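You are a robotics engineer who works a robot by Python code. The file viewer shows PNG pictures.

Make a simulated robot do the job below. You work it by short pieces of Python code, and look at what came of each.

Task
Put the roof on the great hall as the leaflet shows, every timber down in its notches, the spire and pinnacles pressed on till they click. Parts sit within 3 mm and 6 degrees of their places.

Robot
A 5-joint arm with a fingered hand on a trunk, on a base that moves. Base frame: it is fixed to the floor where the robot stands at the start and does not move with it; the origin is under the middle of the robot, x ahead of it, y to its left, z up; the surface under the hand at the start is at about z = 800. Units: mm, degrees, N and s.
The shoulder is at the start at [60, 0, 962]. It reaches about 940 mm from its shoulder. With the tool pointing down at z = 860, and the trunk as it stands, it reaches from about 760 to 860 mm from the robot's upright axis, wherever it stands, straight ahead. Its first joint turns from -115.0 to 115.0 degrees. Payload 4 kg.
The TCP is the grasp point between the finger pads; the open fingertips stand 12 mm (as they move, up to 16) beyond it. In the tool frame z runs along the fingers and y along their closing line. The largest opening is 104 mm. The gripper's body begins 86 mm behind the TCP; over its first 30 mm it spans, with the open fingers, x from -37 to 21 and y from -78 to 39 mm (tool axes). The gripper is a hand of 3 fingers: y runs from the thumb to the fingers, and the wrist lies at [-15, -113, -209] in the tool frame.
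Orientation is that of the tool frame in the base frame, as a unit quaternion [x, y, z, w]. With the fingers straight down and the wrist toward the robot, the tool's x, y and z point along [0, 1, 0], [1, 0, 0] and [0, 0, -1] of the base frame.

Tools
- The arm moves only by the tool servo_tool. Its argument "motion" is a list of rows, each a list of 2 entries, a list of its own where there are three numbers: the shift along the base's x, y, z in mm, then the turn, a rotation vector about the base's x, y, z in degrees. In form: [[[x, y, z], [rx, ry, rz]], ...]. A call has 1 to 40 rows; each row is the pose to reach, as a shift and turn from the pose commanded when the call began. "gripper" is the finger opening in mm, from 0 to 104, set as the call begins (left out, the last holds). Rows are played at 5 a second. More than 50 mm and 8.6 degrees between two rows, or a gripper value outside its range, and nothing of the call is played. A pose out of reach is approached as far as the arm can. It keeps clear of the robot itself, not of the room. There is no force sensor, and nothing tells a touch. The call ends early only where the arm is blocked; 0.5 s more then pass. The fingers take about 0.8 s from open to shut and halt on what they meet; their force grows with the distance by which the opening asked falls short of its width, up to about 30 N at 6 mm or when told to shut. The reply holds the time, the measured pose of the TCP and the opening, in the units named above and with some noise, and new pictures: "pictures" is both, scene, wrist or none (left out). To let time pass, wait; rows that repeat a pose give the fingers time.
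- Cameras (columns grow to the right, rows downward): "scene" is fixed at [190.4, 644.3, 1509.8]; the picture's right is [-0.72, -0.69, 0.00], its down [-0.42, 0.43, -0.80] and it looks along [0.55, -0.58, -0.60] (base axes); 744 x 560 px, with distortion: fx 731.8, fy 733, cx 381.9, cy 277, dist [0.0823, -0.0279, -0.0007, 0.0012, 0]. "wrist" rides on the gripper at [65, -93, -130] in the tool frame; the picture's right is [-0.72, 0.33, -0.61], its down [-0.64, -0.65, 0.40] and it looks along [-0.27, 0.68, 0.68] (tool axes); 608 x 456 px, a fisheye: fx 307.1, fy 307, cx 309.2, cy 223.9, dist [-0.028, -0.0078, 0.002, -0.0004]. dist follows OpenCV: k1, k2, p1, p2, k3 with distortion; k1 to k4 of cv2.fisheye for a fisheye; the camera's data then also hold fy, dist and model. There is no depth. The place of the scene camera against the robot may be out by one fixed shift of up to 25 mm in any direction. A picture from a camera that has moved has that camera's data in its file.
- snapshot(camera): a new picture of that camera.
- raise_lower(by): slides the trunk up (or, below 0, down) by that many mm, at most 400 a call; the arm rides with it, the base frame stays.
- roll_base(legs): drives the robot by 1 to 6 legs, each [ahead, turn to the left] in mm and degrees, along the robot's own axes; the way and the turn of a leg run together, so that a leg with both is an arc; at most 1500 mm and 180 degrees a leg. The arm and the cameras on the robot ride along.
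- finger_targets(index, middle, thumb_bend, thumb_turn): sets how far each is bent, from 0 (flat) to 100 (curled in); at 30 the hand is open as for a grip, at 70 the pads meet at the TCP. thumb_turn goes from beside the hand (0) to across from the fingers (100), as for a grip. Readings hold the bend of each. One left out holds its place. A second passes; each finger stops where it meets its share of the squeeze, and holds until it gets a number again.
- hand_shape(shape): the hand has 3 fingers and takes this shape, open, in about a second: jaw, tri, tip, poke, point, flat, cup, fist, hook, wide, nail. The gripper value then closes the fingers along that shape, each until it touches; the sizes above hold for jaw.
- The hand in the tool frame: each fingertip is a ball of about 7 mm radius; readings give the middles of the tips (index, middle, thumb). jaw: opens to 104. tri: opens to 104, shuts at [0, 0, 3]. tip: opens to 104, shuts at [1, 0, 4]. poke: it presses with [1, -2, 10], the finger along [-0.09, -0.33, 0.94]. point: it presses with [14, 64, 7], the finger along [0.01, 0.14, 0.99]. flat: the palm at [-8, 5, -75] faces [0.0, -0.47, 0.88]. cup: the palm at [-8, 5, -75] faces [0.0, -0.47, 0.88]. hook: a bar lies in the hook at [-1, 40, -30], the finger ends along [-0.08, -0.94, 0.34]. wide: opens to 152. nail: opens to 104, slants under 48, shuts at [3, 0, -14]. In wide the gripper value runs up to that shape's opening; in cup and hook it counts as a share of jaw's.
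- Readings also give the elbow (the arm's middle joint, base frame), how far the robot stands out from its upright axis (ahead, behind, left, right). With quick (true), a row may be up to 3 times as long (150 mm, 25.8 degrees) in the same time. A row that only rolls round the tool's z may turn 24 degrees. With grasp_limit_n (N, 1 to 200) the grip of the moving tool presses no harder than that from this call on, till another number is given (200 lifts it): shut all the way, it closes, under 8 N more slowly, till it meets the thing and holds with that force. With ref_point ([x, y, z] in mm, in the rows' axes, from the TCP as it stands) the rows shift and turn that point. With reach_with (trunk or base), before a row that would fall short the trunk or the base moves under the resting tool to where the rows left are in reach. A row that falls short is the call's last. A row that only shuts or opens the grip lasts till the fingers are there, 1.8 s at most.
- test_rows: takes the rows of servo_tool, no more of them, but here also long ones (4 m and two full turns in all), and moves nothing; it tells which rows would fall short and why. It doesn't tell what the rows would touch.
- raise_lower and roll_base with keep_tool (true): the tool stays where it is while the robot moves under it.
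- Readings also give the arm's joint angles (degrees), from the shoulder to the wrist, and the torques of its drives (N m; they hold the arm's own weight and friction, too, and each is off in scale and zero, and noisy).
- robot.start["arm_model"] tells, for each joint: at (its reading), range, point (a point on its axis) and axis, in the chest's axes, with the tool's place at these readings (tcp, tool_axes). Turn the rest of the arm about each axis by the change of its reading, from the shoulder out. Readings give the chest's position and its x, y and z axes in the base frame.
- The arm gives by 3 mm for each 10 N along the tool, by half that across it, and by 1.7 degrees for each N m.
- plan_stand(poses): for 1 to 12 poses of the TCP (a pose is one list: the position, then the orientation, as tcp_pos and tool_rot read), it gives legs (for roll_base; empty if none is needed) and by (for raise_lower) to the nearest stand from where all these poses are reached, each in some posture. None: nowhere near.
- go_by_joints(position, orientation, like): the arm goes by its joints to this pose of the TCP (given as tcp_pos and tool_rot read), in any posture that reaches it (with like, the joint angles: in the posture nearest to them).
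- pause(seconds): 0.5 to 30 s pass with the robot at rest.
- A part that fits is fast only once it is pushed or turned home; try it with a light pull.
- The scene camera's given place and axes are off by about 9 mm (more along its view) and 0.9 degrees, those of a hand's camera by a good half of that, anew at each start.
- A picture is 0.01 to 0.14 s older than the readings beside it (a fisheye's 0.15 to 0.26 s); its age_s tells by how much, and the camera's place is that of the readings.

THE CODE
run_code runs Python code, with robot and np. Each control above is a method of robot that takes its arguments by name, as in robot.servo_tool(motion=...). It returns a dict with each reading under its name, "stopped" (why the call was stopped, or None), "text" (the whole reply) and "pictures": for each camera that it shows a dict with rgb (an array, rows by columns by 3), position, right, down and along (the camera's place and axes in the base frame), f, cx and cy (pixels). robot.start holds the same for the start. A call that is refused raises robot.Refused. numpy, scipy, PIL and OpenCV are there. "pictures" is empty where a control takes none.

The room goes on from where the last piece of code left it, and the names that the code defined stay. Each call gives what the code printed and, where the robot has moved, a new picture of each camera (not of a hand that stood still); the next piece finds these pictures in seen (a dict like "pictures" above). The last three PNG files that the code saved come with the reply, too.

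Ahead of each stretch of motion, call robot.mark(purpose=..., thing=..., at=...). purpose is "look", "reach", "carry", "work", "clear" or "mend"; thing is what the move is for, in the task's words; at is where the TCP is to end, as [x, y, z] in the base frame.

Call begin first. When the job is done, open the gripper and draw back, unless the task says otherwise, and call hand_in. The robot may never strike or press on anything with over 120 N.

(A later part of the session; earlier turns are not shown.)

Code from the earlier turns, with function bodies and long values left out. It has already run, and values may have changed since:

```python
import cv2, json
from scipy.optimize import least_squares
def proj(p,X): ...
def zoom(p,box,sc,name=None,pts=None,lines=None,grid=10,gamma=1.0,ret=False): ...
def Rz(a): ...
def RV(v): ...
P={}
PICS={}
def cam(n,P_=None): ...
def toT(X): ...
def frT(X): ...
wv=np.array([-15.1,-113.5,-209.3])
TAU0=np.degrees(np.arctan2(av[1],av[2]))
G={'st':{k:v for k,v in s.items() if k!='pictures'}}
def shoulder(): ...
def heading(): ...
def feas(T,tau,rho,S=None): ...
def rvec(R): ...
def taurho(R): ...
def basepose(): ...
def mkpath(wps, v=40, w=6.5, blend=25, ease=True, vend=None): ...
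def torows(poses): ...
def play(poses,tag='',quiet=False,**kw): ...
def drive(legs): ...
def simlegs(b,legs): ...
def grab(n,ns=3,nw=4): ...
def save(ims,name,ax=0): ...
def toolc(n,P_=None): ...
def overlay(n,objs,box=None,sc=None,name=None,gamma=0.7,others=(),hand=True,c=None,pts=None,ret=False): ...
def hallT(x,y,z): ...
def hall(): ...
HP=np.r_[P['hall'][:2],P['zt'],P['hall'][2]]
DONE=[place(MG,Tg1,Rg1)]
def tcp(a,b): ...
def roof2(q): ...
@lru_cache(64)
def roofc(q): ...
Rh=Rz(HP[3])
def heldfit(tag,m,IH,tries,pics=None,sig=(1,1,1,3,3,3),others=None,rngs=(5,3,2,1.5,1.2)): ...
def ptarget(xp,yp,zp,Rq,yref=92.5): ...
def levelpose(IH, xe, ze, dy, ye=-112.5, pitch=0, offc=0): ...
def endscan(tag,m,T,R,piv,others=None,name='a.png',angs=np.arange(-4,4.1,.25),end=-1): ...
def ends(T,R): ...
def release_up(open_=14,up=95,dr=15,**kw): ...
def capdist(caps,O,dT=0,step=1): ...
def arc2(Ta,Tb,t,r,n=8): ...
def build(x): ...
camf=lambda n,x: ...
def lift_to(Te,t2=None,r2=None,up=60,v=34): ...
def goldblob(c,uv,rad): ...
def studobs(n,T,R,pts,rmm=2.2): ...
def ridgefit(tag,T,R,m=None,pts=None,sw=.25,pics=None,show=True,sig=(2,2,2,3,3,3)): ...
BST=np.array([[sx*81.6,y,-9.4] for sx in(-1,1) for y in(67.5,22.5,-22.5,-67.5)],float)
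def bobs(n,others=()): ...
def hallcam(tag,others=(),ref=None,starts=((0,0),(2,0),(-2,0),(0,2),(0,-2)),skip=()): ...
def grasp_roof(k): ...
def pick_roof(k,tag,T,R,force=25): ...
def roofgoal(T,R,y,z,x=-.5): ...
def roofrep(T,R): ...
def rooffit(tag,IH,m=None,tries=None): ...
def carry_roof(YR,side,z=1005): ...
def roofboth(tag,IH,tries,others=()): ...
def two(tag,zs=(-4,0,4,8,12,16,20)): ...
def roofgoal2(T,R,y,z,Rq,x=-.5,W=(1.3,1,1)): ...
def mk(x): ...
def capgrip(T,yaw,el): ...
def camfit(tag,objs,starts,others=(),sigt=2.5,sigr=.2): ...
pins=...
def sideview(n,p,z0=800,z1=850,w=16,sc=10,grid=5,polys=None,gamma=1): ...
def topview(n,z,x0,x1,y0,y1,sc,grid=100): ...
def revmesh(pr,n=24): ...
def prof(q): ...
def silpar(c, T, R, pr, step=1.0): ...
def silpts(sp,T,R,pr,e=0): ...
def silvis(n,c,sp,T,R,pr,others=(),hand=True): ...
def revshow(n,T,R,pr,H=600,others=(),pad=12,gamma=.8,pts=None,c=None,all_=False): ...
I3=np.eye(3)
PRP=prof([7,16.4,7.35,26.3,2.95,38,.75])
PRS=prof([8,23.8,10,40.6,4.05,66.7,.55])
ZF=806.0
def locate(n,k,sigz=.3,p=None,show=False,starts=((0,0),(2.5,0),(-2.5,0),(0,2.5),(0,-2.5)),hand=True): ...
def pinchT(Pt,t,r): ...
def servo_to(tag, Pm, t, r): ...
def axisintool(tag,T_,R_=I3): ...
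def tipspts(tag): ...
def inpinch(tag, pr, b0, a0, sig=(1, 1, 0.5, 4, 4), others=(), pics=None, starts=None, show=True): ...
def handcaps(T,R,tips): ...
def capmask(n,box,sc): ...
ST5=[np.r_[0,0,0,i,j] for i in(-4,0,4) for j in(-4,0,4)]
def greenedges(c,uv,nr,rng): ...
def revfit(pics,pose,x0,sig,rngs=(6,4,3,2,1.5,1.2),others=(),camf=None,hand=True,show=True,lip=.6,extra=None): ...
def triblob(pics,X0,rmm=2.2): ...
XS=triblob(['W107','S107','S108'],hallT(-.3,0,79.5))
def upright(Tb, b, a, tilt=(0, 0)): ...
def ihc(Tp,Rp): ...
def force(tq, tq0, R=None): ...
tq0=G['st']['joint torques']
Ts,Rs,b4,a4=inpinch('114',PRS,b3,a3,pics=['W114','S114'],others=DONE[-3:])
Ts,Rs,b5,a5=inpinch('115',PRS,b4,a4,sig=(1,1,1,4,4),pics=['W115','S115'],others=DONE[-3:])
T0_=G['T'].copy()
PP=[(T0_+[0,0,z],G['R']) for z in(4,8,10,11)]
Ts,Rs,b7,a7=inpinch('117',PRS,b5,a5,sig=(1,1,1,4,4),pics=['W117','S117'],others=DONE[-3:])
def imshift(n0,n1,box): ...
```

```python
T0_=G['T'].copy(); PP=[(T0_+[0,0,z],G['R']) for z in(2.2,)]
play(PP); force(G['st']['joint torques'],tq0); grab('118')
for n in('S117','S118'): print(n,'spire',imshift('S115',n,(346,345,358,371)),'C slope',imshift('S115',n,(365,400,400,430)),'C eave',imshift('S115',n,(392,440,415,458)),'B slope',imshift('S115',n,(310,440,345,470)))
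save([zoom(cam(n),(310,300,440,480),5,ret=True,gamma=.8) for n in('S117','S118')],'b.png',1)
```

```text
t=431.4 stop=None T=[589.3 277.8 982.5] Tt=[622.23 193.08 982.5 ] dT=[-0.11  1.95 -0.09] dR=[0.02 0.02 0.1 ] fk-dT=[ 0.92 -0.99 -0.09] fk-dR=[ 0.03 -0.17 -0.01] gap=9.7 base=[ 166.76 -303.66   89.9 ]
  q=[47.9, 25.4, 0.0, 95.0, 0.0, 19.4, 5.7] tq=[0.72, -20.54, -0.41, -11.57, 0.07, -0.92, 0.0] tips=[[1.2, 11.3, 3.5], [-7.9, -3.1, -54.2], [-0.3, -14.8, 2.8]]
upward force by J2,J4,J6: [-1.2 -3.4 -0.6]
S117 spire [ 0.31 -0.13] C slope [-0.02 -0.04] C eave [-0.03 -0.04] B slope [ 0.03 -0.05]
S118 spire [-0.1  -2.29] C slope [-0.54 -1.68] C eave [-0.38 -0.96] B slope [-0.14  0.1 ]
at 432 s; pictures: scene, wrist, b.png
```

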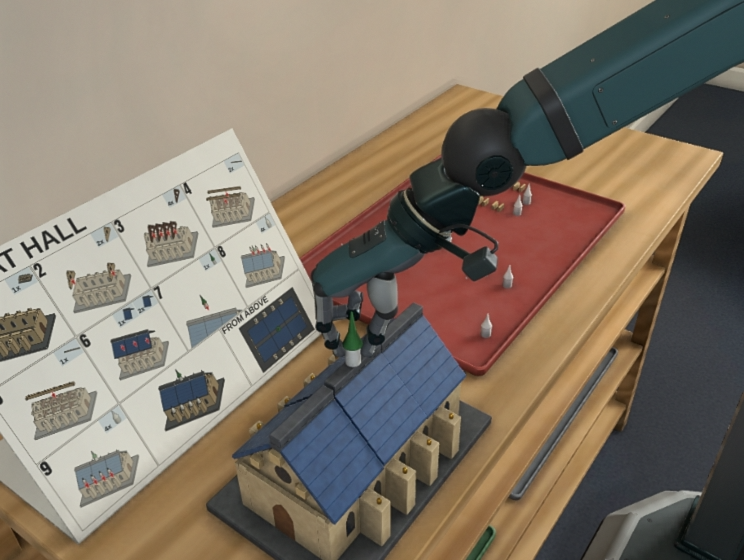

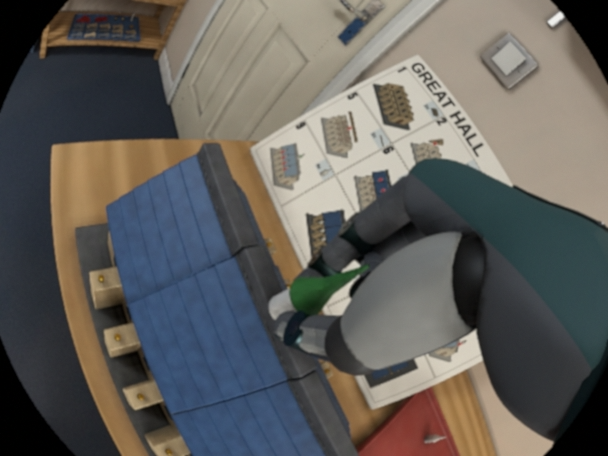

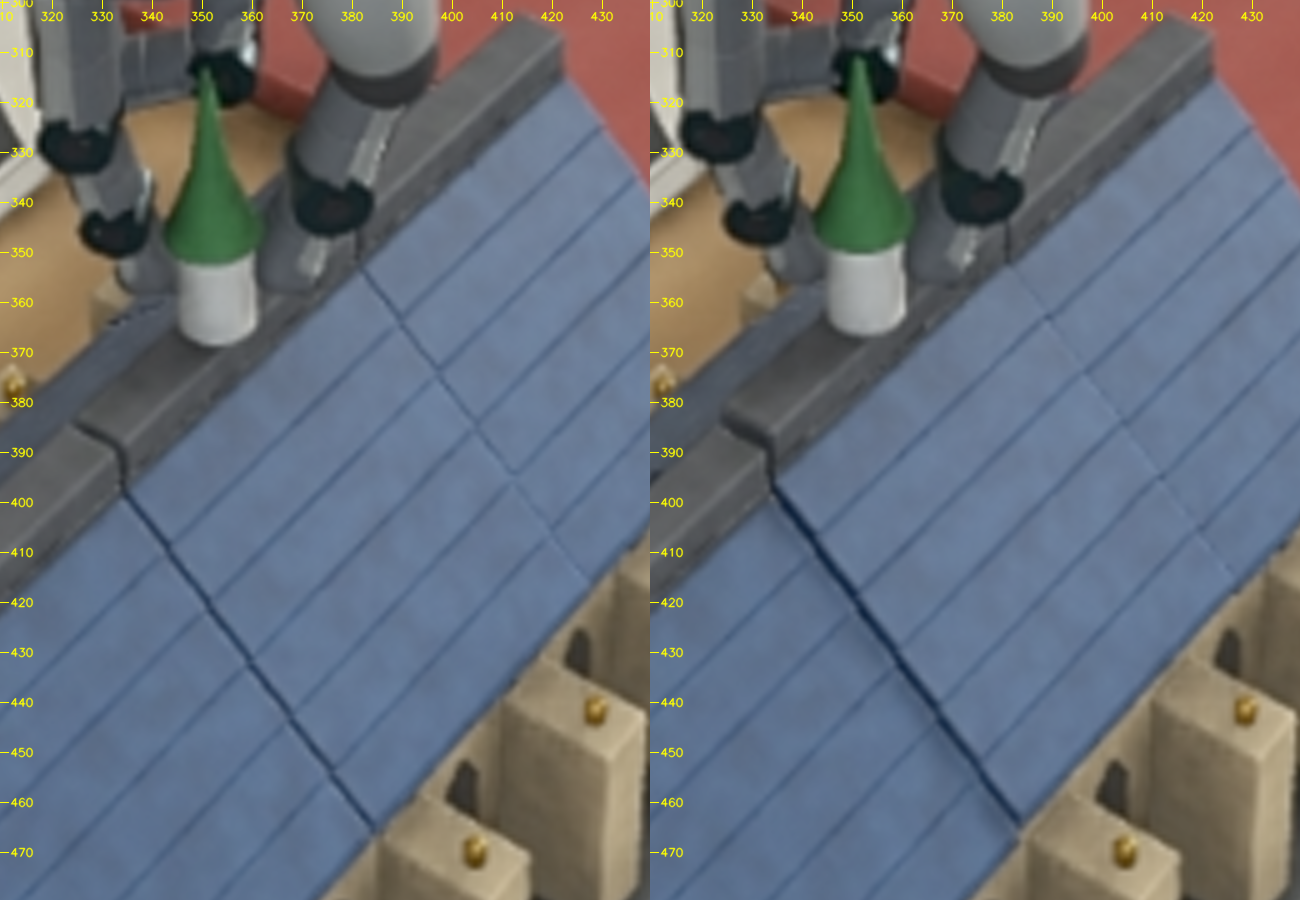

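```python
T0_=G['T'].copy(); PP=[(T0_+[0,0,-z],G['R']) for z in(2,4,5.3)]
play(PP); force(G['st']['joint torques'],tq0); grab('119')
for n in('S119',): print(n,'spire',imshift('S115',n,(346,345,358,371)),'C slope',imshift('S115',n,(365,400,400,430)),'C eave',imshift('S115',n,(392,440,415,458)),'B slope',imshift('S115',n,(310,440,345,470)))
save([zoom(cam(n),(310,300,440,480),5,ret=True,gamma=.8) for n in('S117','S119')],'b.png',1)
```

```text
t=432.8 stop=None T=[589.6 276.4 978.5] Tt=[622.33 191.65 978.5 ] dT=[0.19 0.55 1.21] dR=[ 0.08 -0.13  0.09] fk-dT=[ 0.73  0.48 -0.42] fk-dR=[-0.02 -0.04 -0.  ] gap=10.2 base=[ 166.52 -303.93   89.9 ]
  q=[47.9, 25.8, 0.0, 95.2, 0.0, 18.8, 5.7] tq=[0.64, -17.21, -0.27, -8.6, 0.03, -0.52, -0.03] tips=[[1.2, 11.3, 3.5], [-7.9, -3.1, -54.2], [-0.3, -14.8, 2.8]]
upward force by J2,J4,J6: [4.1 3.2 2.6]
S119 spire [-0.14  0.  ] C slope [-0.23 -0.02] C eave [-0.04 -0.11] B slope [-0.07 -0.02]
at 433 s; pictures: scene, wrist, b.png
```

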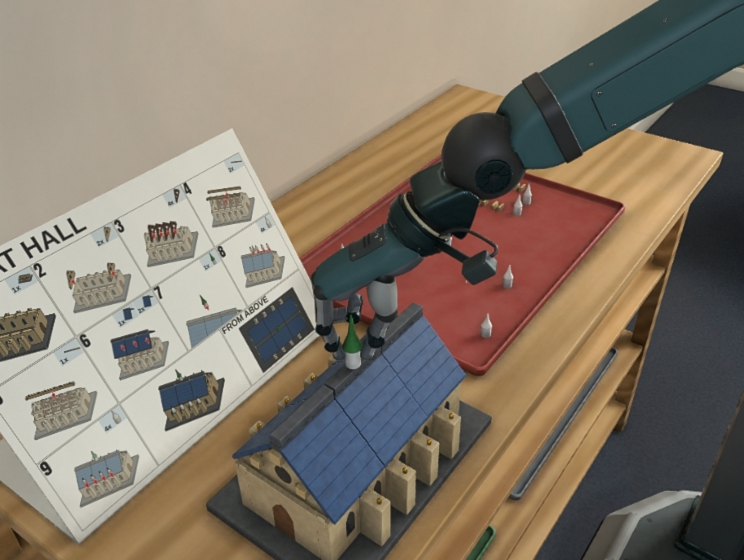

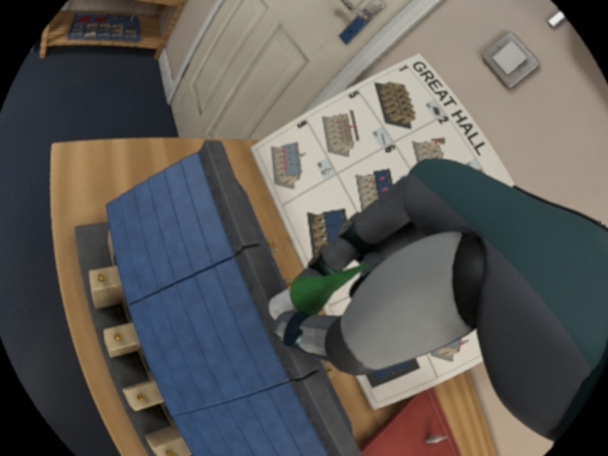

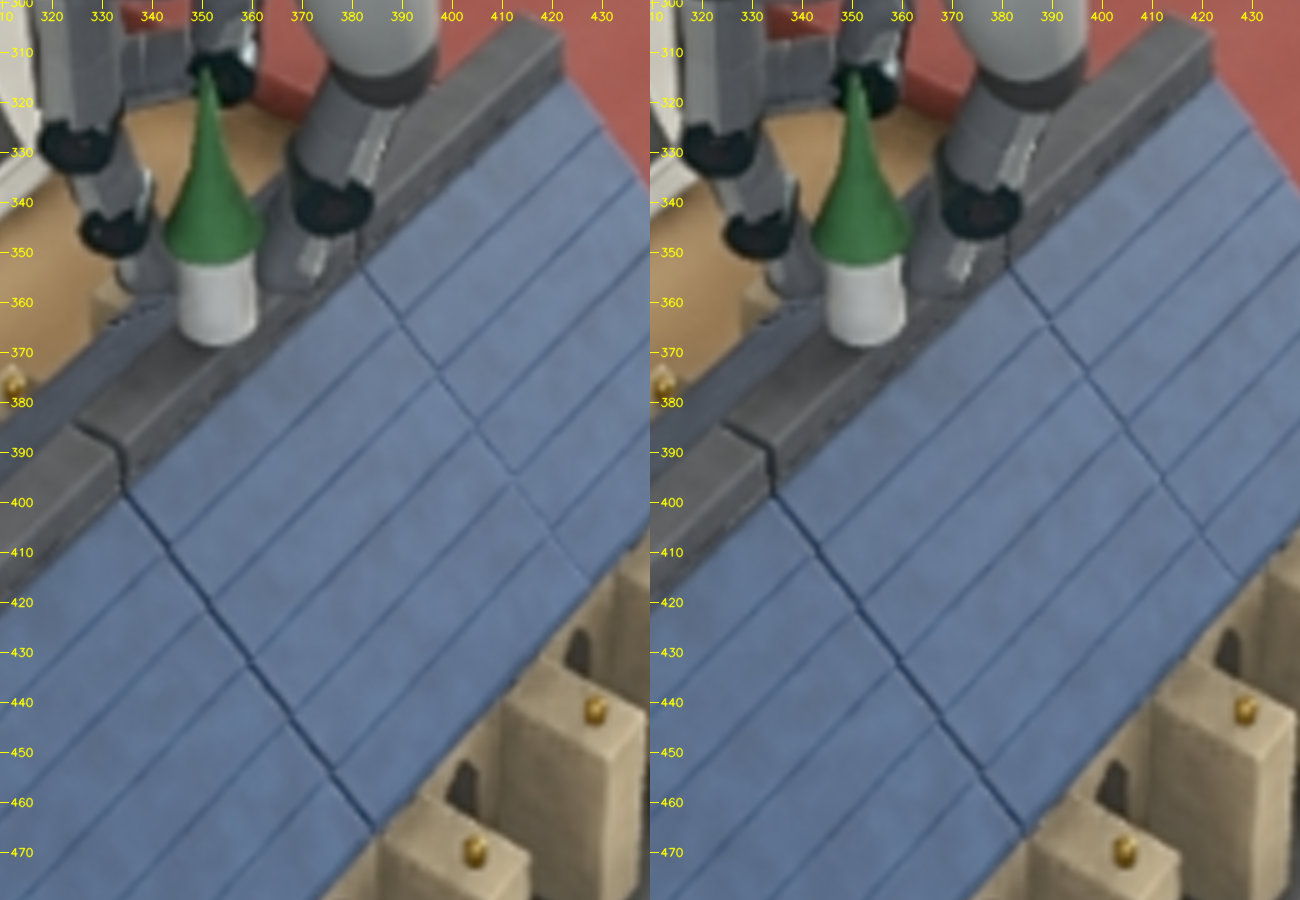

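```python
PC=np.array([0,-2.,3.4]); tP,rP=TAU0+2,0; HG=12.5
T0_=G['T'].copy(); t,r,_=taurho(G['R']); xt=G['R'][:,0]
Tg=pinchT(np.r_[pins['G'],ZF+HG],tP,rP)
p0=[(T0_+[0,0,1.],G['R'])]*2; G['T']=p0[0][0]
Ta=T0_+[0,0,28]; Tb=T0_+[0,0,42]-xt*40
p1=mkpath([(Ta,t,r),(Tb,t,r)],v=22,blend=15); G['T']=T0_
G['T'],Rk=p1[-1][0],G['R']; G['R']=p1[-1][1]; G['T'],G['R']=T0_,Rk
G['T']=p0[0][0]; p1=mkpath([(Ta,t,r),(Tb,t,r),(frT([690,0,1000]),tP,rP),(Tg+[0,0,75],tP,rP),(Tg,tP,rP)],v=38,blend=18); G['T']=T0_
PP=p0+p1; print(np.array([toT(p[0]) for p in PP]).round(0).tolist()); o=robot.test_rows(motion=torows(PP)); print(o['text'][:40],len(PP))
```

```text
[[622.0, 191.0, 978.0], [622.0, 191.0, 978.0], [622.0, 191.0, 996.0], [640.0, 168.0, 1013.0], [653.0, 136.0, 1014.0], [662.0, 101.0, 1011.0], [672.0, 66.0, 1007.0], [681.0, 31.0, 1003.0], [690.0, -4.0, 999.0], [693.0, -39.0, 990.0], [695.0, -74.0, 981.0], [698.0, -108.0, 971.0], [701.0, -143.0, 962.0], [703.0, -178.0, 953.0], [706.0, -213.0, 943.0], [709.0, -248.0, 934.0], [711.0, -283.0, 925.0], [714.0, -318.0, 916.0], [716.0, -353.0, 906.0], [719.0, -387.0, 895.0], [719.0, -389.0, 859.0], [719.0, -389.0, 834.0], [719.0, -389.0, 822.0]]
every row is in reach
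fingertips at the  23
at 433 s; pictures: scene, wrist
```

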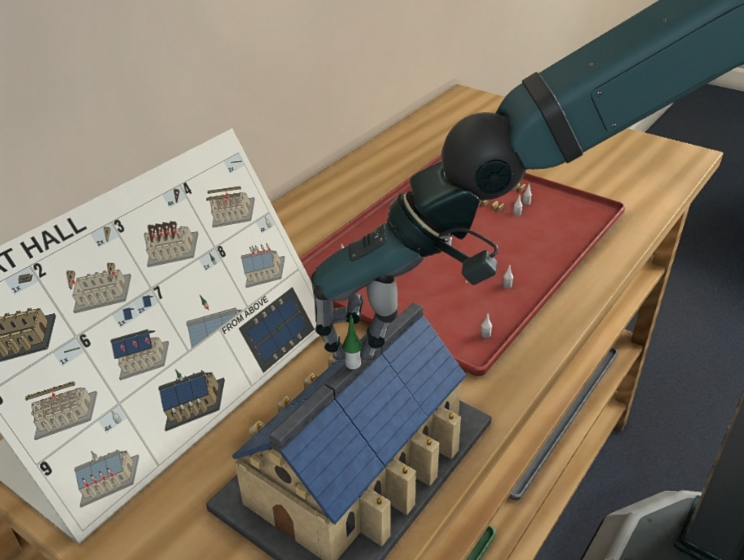

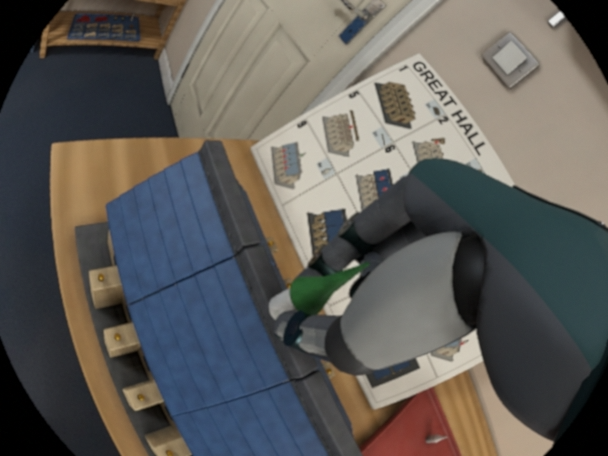

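```python
def revcloud(pr,T):
    out=[]
    for (h0,r0),(h1,r1) in zip(pr[:-1],pr[1:]):
        for f in np.linspace(0,1,max(2,int((h1-h0)/2)+1)):
            a=np.arange(12)*np.pi/6; r=r0+(r1-r0)*f; out.append(np.c_[r*np.cos(a),r*np.sin(a),np.full(12,h0+(h1-h0)*f)])
    return np.concatenate(out)+T
xs=np.r_[np.linspace(6.4,68.6,40)]; zs=63.9+(xs-6.4)*(3.1-63.9)/62.2; pf=np.r_[np.c_[xs,zs],[[6.4,z] for z in range(65,78,2)],[[3,77],[0,77],[67.5,1.8],[66.1,.5]]]; pf=np.r_[pf,pf*[-1,1]]
ROOFC=np.array([[x,y,z] for x,z in pf for y in np.arange(-120,121,2.)])@Rh.T+HP[:3]
BUTC=np.array([[s*x,y0+y,-11.8] for s in(1,-1) for x in range(62,91,2) for y0 in(-67.5,-22.5,22.5,67.5) for y in range(-8,9,2)])@Rh.T+HP[:3]
LEAFC=np.array([frT([797+148*f,v,805+261*f]) for f in np.linspace(0,1,31) for v in np.arange(23,446,10.)])
OBS={'roof':ROOFC,'butt':BUTC,'leaf':LEAFC,'spire':revcloud(PRS,hallT(-.2,0,77.4))}
for k in 'ABCDEFGH': OBS[k]=revcloud(PRP,np.r_[pins[k],ZF])
from scipy.spatial import cKDTree
CN=['ix1','ix2','ix3','md1','md2','md3','th1','th2','th3','palm','wrist','cam','camarm','fore','part']
def clear(path,gap,skip=(),part=False,thr=25,start=None):
    tips=[[.7,6+gap/2,3.8],[-9,-3.5,-49],[-.3,-8.3-gap/2,2.8]]; out={}; trees={k:cKDTree(v) for k,v in OBS.items() if k not in skip}
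    ps=[start or (G['T'],G['R'])]+list(path); dense=[]
    for (Ta,Ra),(Tb,Rb) in zip(ps[:-1],ps[1:]):
        n=int(np.linalg.norm(Tb-Ta)/4)+1; dense+=[(Ta+(Tb-Ta)*f,RV(rvec(Rb@Ra.T)*f)@Ra) for f in np.arange(1,n+1)/n]
    loc=handcaps(np.zeros(3),I3,tips); loc=[(a,b,r+(.5 if i in(0,6) else 1.5)) for i,(a,b,r) in enumerate(loc)]
    loc+=[(np.array([69,-101.,-138]),np.array([69,-102.,-139]),22),(np.array([69,-101.,-138]),np.array([10,-85.,-160]),12),(wv,wv+[0,-1,0],52)]
    if part: loc+=[(np.array([1,-2,10.]),np.array([1,-2,0.]),9)]
    X=[];Rr=[];N=[]
    for i,(a,b,r) in enumerate(loc):
        n=int(np.linalg.norm(b-a)/3)+2; X.append(np.linspace(a,b,n)); Rr+=[r]*n; N+=[i]*n
    X=np.concatenate(X); Rr=np.array(Rr)
    for T,R in dense:
        Y=X@R.T+T
        for k,tr in trees.items():
            d=tr.query(Y,distance_upper_bound=90)[0]-Rr; j=d.argmin()
            if d[j]<out.get(k,(thr,))[0]: out[k]=(round(float(d[j]),1),CN[N[j]],toT(T).round().tolist())
    print(out); return out
def seq(*parts):
    # chain path pieces: each is a list of poses or a function giving one from the commanded pose
    Tk,Rk=G['T'],G['R']; out=[]
    for p in parts:
        p=p() if callable(p) else p; out+=p; G['T'],G['R']=out[-1]
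    G['T'],G['R']=Tk,Rk; return out
def down(Tg,t,r,zs=(44,28,15,6,0)): return [(Tg+[0,0,z],feas(Tg+[0,0,z],t,r)) for z in zs]
PP=seq(p0+[(T0_+[0,0,8],G['R'])],lambda:mkpath([(Ta,t,r),(Tb,t,r),(frT([690,0,1000]),tP,rP),(Tg+[0,0,85],tP,rP),(Tg+[0,0,63],tP,rP)],v=38,blend=18,ease=False),down(Tg,tP,rP))
clear(PP,30); o=robot.test_rows(motion=torows(PP)); print(o['text'][:40],len(PP))
```

```text
{'roof': (7.2, 'th1', [622.0, 191.0, 978.0]), 'spire': (3.7, 'md2', [622.0, 191.0, 978.0]), 'G': (4.3, 'md2', [719.0, -389.0, 822.0]), 'H': (20.7, 'md2', [719.0, -389.0, 822.0])}
every row is in reach
fingertips at the  25
at 433 s; pictures: scene, wrist
```

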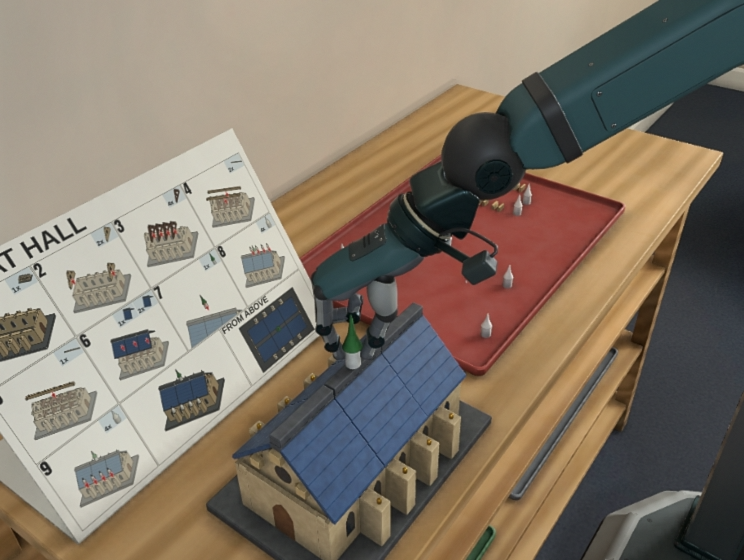

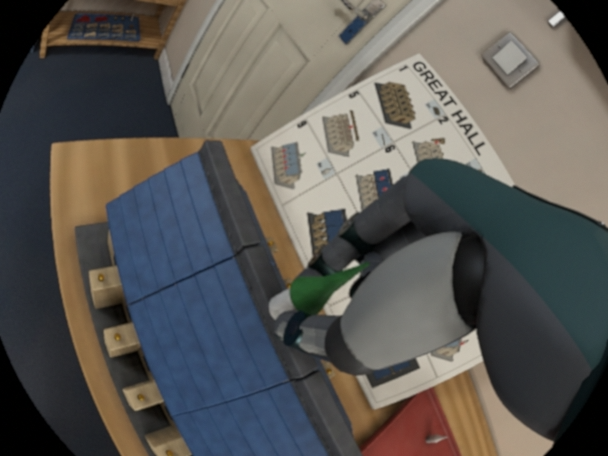

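```python
PA=seq(p0+[(T0_+[0,0,8],G['R'])],lambda:mkpath([(Ta,t,r),(Tb,t,r)],v=24,blend=12,ease=False))
robot.mark(purpose='clear',thing='spire',at=Tb.tolist()); play(PA,gripper=30,quiet=True)
G['thing']='pinnacle'; robot.mark(purpose='reach',thing='pinnacle',at=Tg.tolist())
PB=seq(lambda:mkpath([(frT([690,0,1000]),tP,rP),(Tg+[0,0,85],tP,rP),(Tg+[0,0,63],tP,rP)],v=40,blend=18,ease=False),down(Tg,tP,rP))
play(PB); grab('120')
def atpin(tag,k):
    T_,sc=locate('W'+tag,k); T2,sc2=locate('S'+tag,k,hand=False); print(T_,round(sc,2),T2,round(sc2,2)); b,a=axisintool(tag,T_)
    save([revshow('W'+tag,T_,I3,PRP,H=800,pad=35,pts=tipspts(tag),all_=True),revshow('S'+tag,T2,I3,PRP,H=800,pad=20,pts=tipspts(tag),all_=True)],'a.png',1); return T_,T2,b,a
T_,T2,b0,a0=atpin('120','G')
x,sc=revfit(['S120'],lambda n,x:(hallT(-.2,0,77.4)+[0,0,x[0]],RV([x[1],x[2],0]),PRS),[0,0,0],[2,1,1],others=DONE[-3:])
```

```text
t=438.9 stop=None T=[ 768.7 -283.9  821. ] Tt=[ 721.71 -388.12  821.  ] dT=[ 2.62  0.79 -0.97] dR=[ 0.06 -0.04 -0.06] fk-dT=[-0.89  0.2   0.4 ] fk-dR=[ 0.06 -0.07  0.02] gap=28.1 base=[ 166.83 -303.88   89.9 ]
  q=[106.0, 34.3, 0.0, 111.8, 0.0, -5.2, 0.2] tq=[0.13, -20.12, -0.37, -7.36, 0.03, -0.84, 0.02] tips=[[0.0, 22.6, 4.3], [-8.9, -4.5, -46.6], [-0.9, -23.3, 3.4]]
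[ 764.33 -283.49  805.97] 0.89 [ 763.61 -284.33  805.99] 0.95
axis at pinch [ 0.51 -1.54] grip height 13.52 up in tool [ 0.    0.04 -1.  ] base [ 0.46 -4.03 16.91]
fit [0.82, 0.32, 0.55] +- [0.35, 0.51, 0.54] {'S120': 188} score 0.84
at 439 s; pictures: scene, wrist, a.png
```

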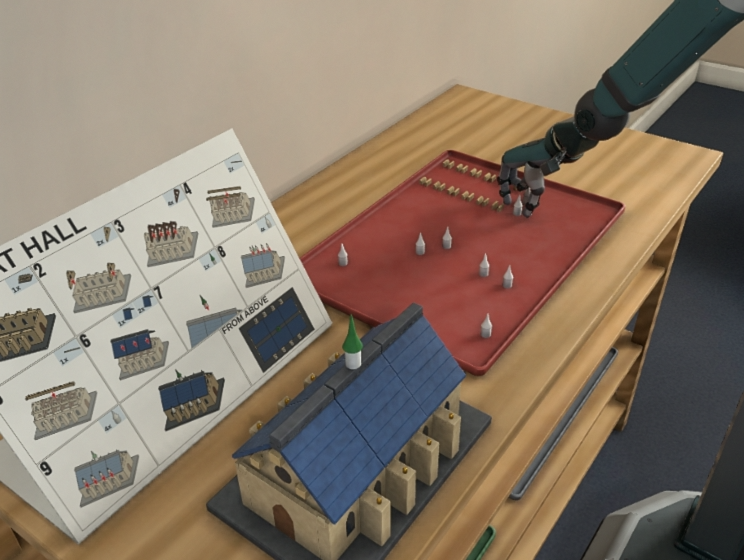

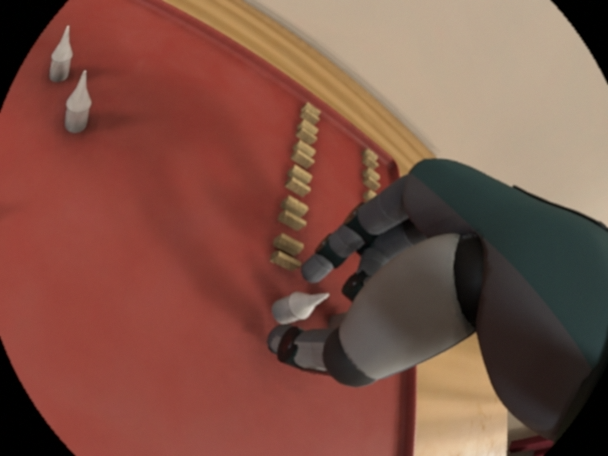

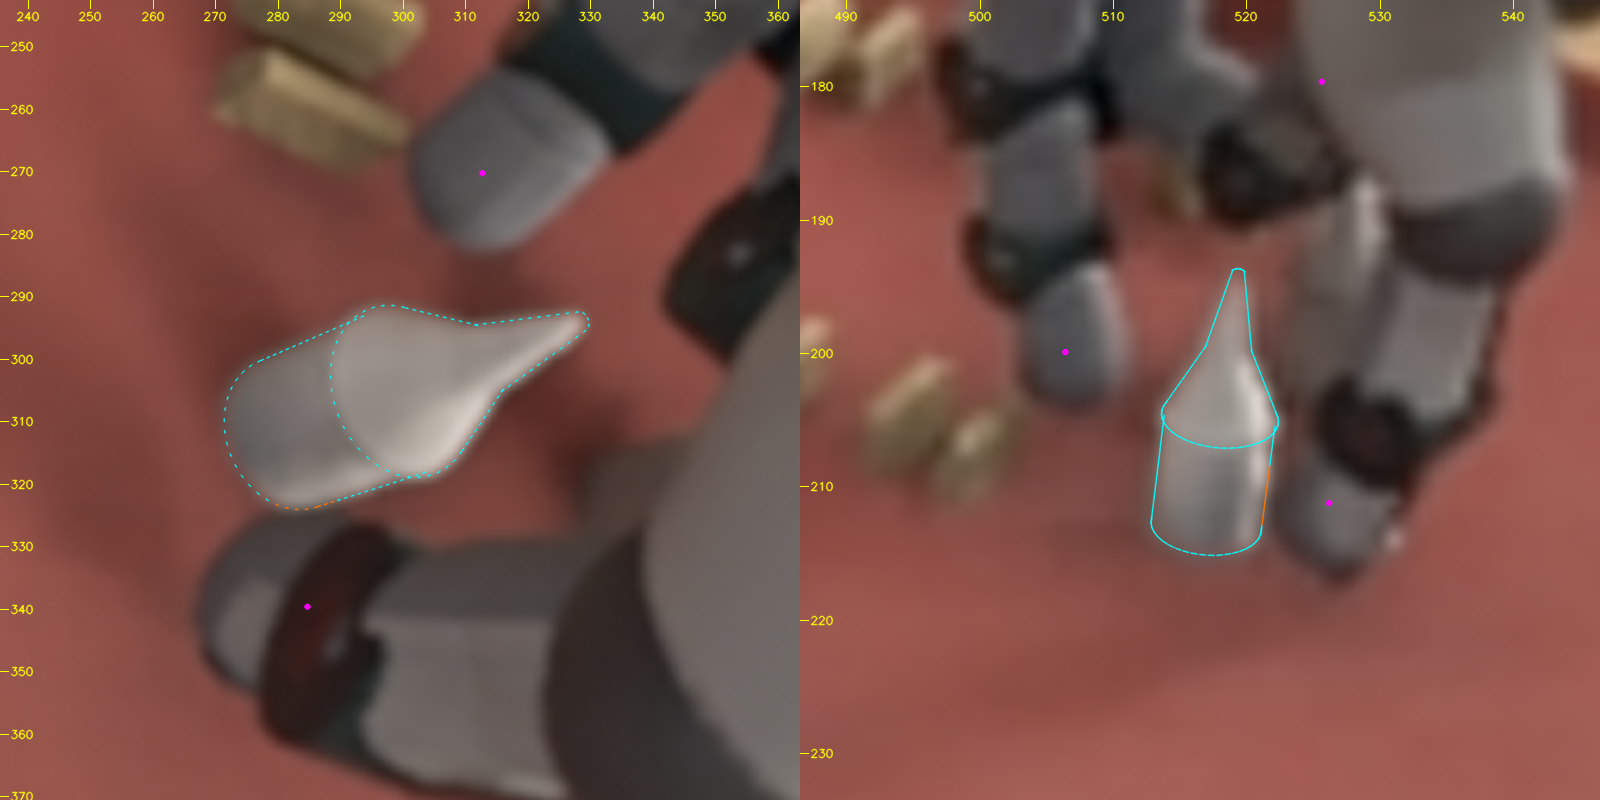

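```python
def closeon(tag,T_,T2,b0,a0,new,lim=7):
    t,r,_=taurho(G['R']); Tc=servo_to(tag,T_+[0,0,HG],t,r); print('shift',Tc-G['T']); eps=T2-T_
    play([(Tc,feas(Tc,t,r))]*2,gripper=0,grasp_limit_n=lim); grab(new); P['e_tW'+new][:]=eps
    b00=PC-a0*HG; Ts,Rs,b,a=inpinch(new,PRP,b00,a0,starts=ST5[::4],sig=(1,1,.7,4,4))
    save([revshow('W'+new,Ts,Rs,PRP,H=800,pad=25,pts=tipspts(new),all_=True),revshow('S'+new,Ts,Rs,PRP,H=800,pad=15,pts=tipspts(new),all_=True)],'a.png',1); return Ts,Rs,b,a
Ts,Rs,b1,a1=closeon('120',T_,T2,b0,a0,'121')
```

```text
shift [-1.45  0.75 -1.07]
t=439.8 stop=None T=[ 764.9 -283.2  821. ] Tt=[ 718.04 -386.9   821.  ] dT=[0.27 0.74 0.1 ] dR=[ 0.14 -0.12 -0.12] fk-dT=[ 0.51 -0.08 -0.69] fk-dR=[-0.02  0.01  0.02] gap=3.8 base=[ 166.75 -303.76   89.9 ]
  q=[106.0, 34.2, 0.0, 112.3, 0.0, -5.6, 0.2] tq=[0.52, -19.17, -0.41, -7.31, 0.07, -0.45, -0.01] tips=[[1.1, 11.3, 4.8], [-8.9, -4.5, -46.6], [-0.8, -13.9, 4.3]]
score 0.82 base [ 763.7  -285.08  805.9 ] tilt (table) [ 0.23 -0.91]
axis at pinch [-0.77  0.85] grip height 11.78 up in tool [-0.01  0.04 -1.  ] base [-0.62 -1.67 15.17]
at 440 s; pictures: scene, wrist, a.png
```

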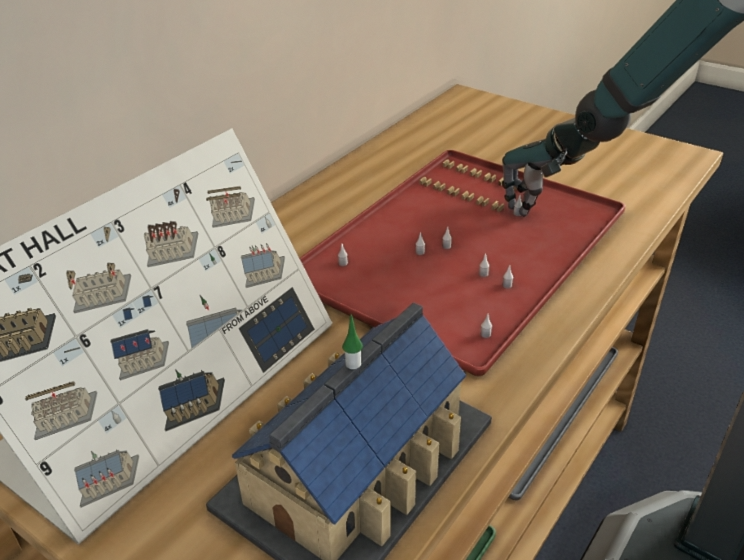

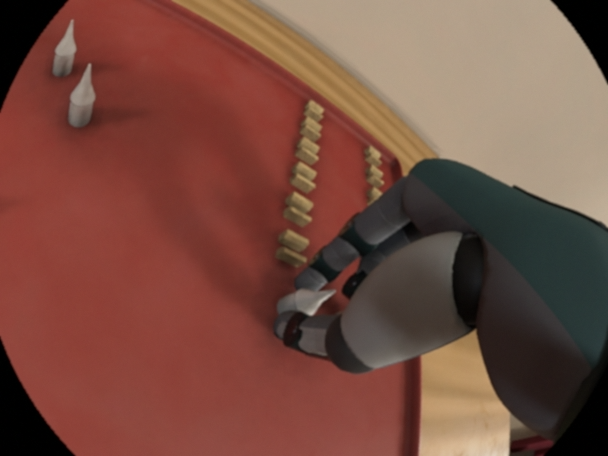

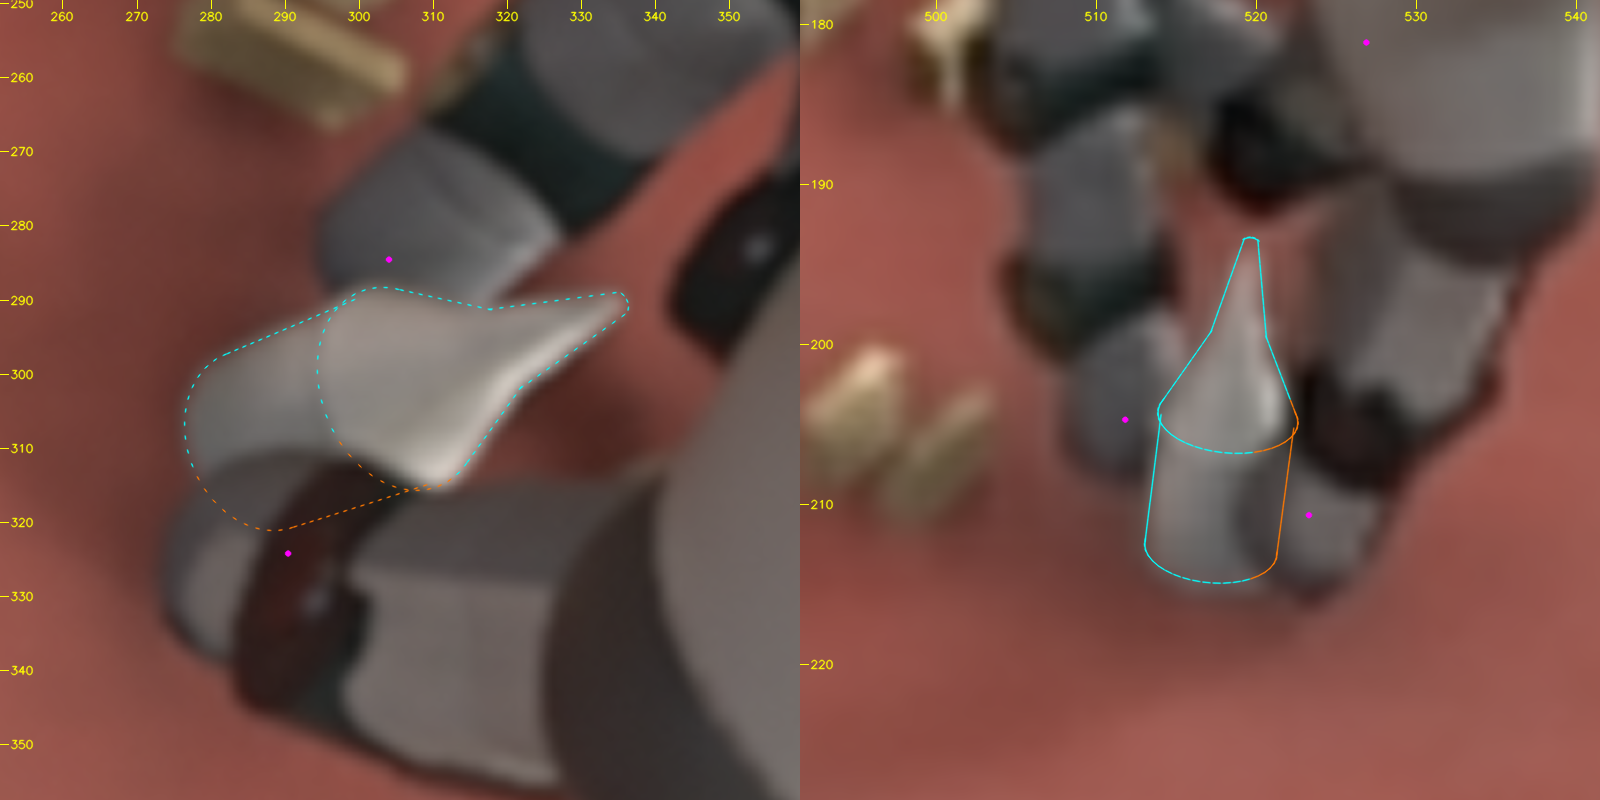

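```python
def travelT(z=1015,r=555,rel=-88):
    S=shoulder(); a=np.radians(heading()+rel); return np.r_[S[:2]+r*np.array([np.cos(a),np.sin(a)]),z]
def legs_left(b=None):
    b=basepose() if b is None else b; d=(455-b[1])/np.sin(np.radians(b[2])); u=b[0]+d*np.cos(np.radians(b[2])); R=532-u
    return [[d,0],[R*np.radians(b[2]),-b[2]],[65,0]]
def drivepath(legs,T,R,b=None):
    b=basepose() if b is None else b; out=[]; cur=b.copy(); o0=frT([b[0],b[1],0])
    for d,t in legs:
        n=int(max(abs(d)/30,abs(t)/4))+1
        for k in range(1,n+1):
            e=simlegs(cur,[[d*k/n,t*k/n]]); Q=Rz(e[2]-b[2]); out.append((frT([e[0],e[1],0])+Q@(T-o0),Q@R))
        cur=e
    return out
def liftpath(Te,t2,r2):
    T0_=G['T'].copy(); t,r,_=taurho(G['R'])
    return seq([(T0_+[0,0,5],G['R']),(T0_+[0,0,16],G['R'])],lambda:mkpath([(T0_+[0,0,62],t,r),(Te,t2,r2)],v=38,blend=22))
PP=liftpath(travelT(),tP,rP); clear(PP,12,skip='G',part=True); o=robot.test_rows(motion=torows(PP)); print(o['text'][:30],len(PP))
L=legs_left(); print(L,simlegs(basepose(),L)); DP=drivepath(L,*PP[-1]); clear(DP,12,skip='G',part=True,start=PP[-1],thr=70); print(toT(DP[-1][0]))
```

```text
{'H': (22.1, 'md2', [718.0, -388.0, 823.0])}
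every row is in reach
fingerti 11
[[np.float64(758.7641300915941), 0], [np.float64(570.9559085809616), np.float64(-89.89754640768406)], [65, 0]] [597.   818.25   0.  ]
{'spire': (40.0, 'md3', [629.0, 263.0, 1015.0]), 'roof': (34.7, 'part', [624.0, 269.0, 1015.0])}
[ 676.37  263.48 1015.  ]
at 440 s; pictures: scene, wrist
```

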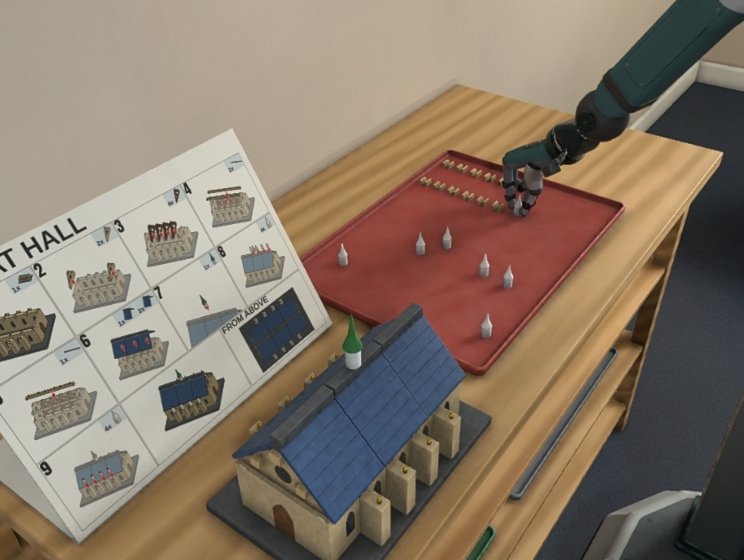

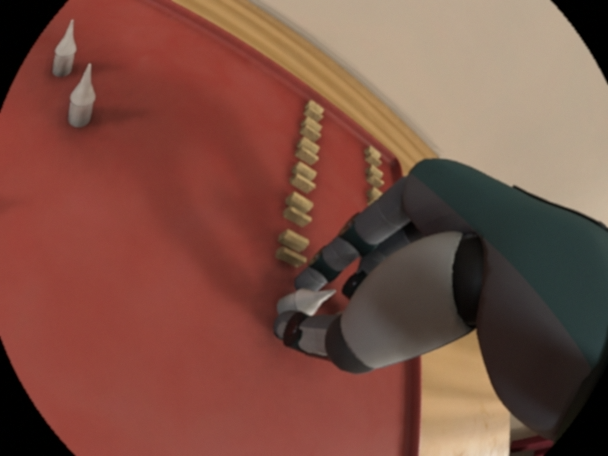

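```python
STUD={('far',y):hallT(81.6,y,-11.8) for y in(-67.5,-22.5,22.5,67.5)}; STUD.update({('near',y):hallT(-81.6,y,-11.8) for y in(-67.5,-22.5,22.5,67.5)})
robot.mark(purpose='carry',thing='pinnacle',at=(STUD['far',-67.5]+[0,0,16]).tolist())
play(liftpath(travelT(rel=-86,z=1020),tP,rP)); del OBS['G']; grab('122')
Ts,Rs,b2,a2=inpinch('122',PRP,b1,a1,starts=ST5[::4],sig=(1,1,.3,4,4))
save([revshow('W121',*((lambda Tt_,Rt_:(Tt_+Rt_@b1,I3))(*toolc('W121'))),PRP,H=700,pad=25),revshow('W122',Ts,Rs,PRP,H=700,pad=25,pts=tipspts('122'),all_=True)],'a.png',1)
```

```text
t=442.5 stop=None T=[ 742.9 -103.3 1021.2] Tt=[ 721.29 -205.69 1021.2 ] dT=[0.57 0.44 1.2 ] dR=[-0.18  0.03  0.05] fk-dT=[ 0.14 -0.85 -0.25] fk-dR=[ 0.09 -0.14  0.07] gap=6.9 base=[ 166.83 -303.88   89.9 ]
  q=[87.6, 11.8, 0.0, 107.2, 0.0, 21.9, -0.2] tq=[0.02, -15.6, -0.4, -10.55, 0.04, -0.7, 0.06] tips=[[1.3, 9.5, 4.3], [-8.5, -3.1, -58.8], [-0.5, -14.4, 3.1]]
score 0.85 base [ 741.07 -106.44 1005.07] tilt (table) [ 0.85 -0.61]
axis at pinch [-1.25  0.73] grip height 11.73 up in tool [-0.01  0.05 -1.  ] base [-1.12 -1.85 15.11]
at 442 s; pictures: scene, wrist, a.png
```

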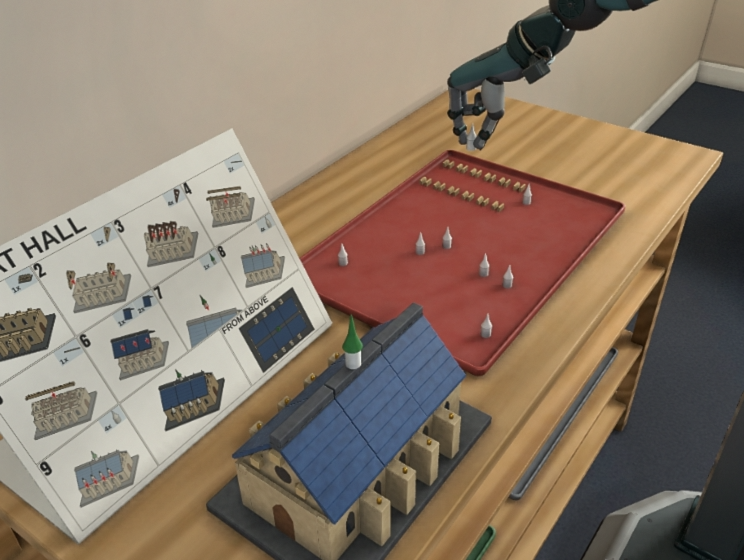

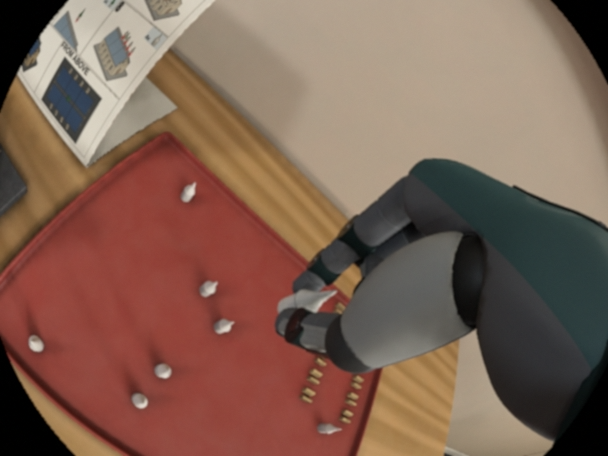

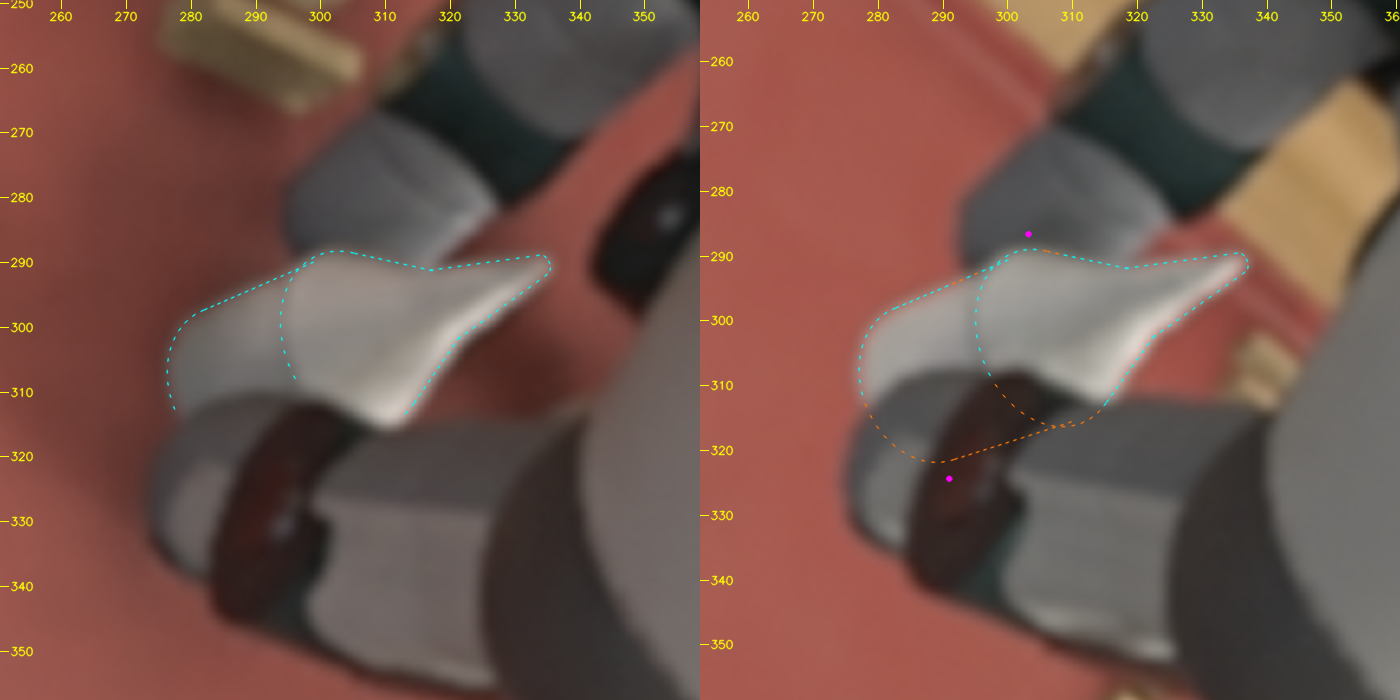

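```python
L=legs_left(); clear(drivepath(L,G['T'],G['R']),12,part=True,thr=60)
drive(L); grab('123'); hallcam('123')
Ts,Rs,b2,a2=inpinch('123',PRP,b2,a2,starts=ST5[::4],sig=(1,1,.3,4,4)); print('in hall',Rh.T@(Ts-HP[:3]))
XB=BST@Rh.T+HP[:3]; print(BST); print(bobs('W123'))
save([overlay('W123',[hall()]+DONE[-3:],box=(0,100,400,456),sc=3.5,ret=True,pts=proj(cam('W123'),XB))],'a.png',1)
```

```text
{'roof': (40.2, 'part', [631.0, 264.0, 1020.0]), 'spire': (43.6, 'md3', [631.0, 264.0, 1020.0])}
t=451.4 stop=None T=[ 659.3  373.4 1021.5] Tt=[ 704.85  278.01 1021.5 ] dT=[0. 0. 0.] dR=[-0.08  0.04 -0.02] fk-dT=[ 0.79  0.26 -0.73] fk-dR=[ 0.08 -0.04  0.02] gap=6.5 base=[594.07 829.8    1.27]
  q=[87.5, 11.9, 0.0, 107.3, 0.0, 21.8, -0.1] tq=[0.18, -15.09, -0.26, -10.45, 0.02, -0.79, 0.05] tips=[[0.8, 10.5, 5.2], [-8.5, -3.1, -58.8], [1.0, -12.6, 3.2]]
hall score 0.7 studs 4 cam err [0.46 0.07 0.78] [-0.06  0.2   0.1 ] tool-cmd [ 1.5  -0.29 -1.03]
score 0.83 base [ 660.53  374.01 1005.46] tilt (table) [-1.15 -2.38]
axis at pinch [-0.4   1.61] grip height 11.62 up in tool [-0.03  0.07 -1.  ] base [-0.09 -1.27 14.98]
in hall [ 87.66  85.5  121.25]
[[-81.6  67.5  -9.4]
 [-81.6  22.5  -9.4]
 [-81.6 -22.5  -9.4]
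 [-81.6 -67.5  -9.4]
 [ 81.6  67.5  -9.4]
 [ 81.6  22.5  -9.4]
 [ 81.6 -22.5  -9.4]
 [ 81.6 -67.5  -9.4]]
[(4, array([218.33, 325.96]), array([0.24, 0.22])), (5, array([241.13, 291.72]), array([0.29, 0.03])), (6, array([261.18, 262.05]), array([0.2 , 0.14])), (7, array([278.54, 236.46]), array([0.13, 0.05]))]
at 451 s; pictures: scene, wrist, a.png
```

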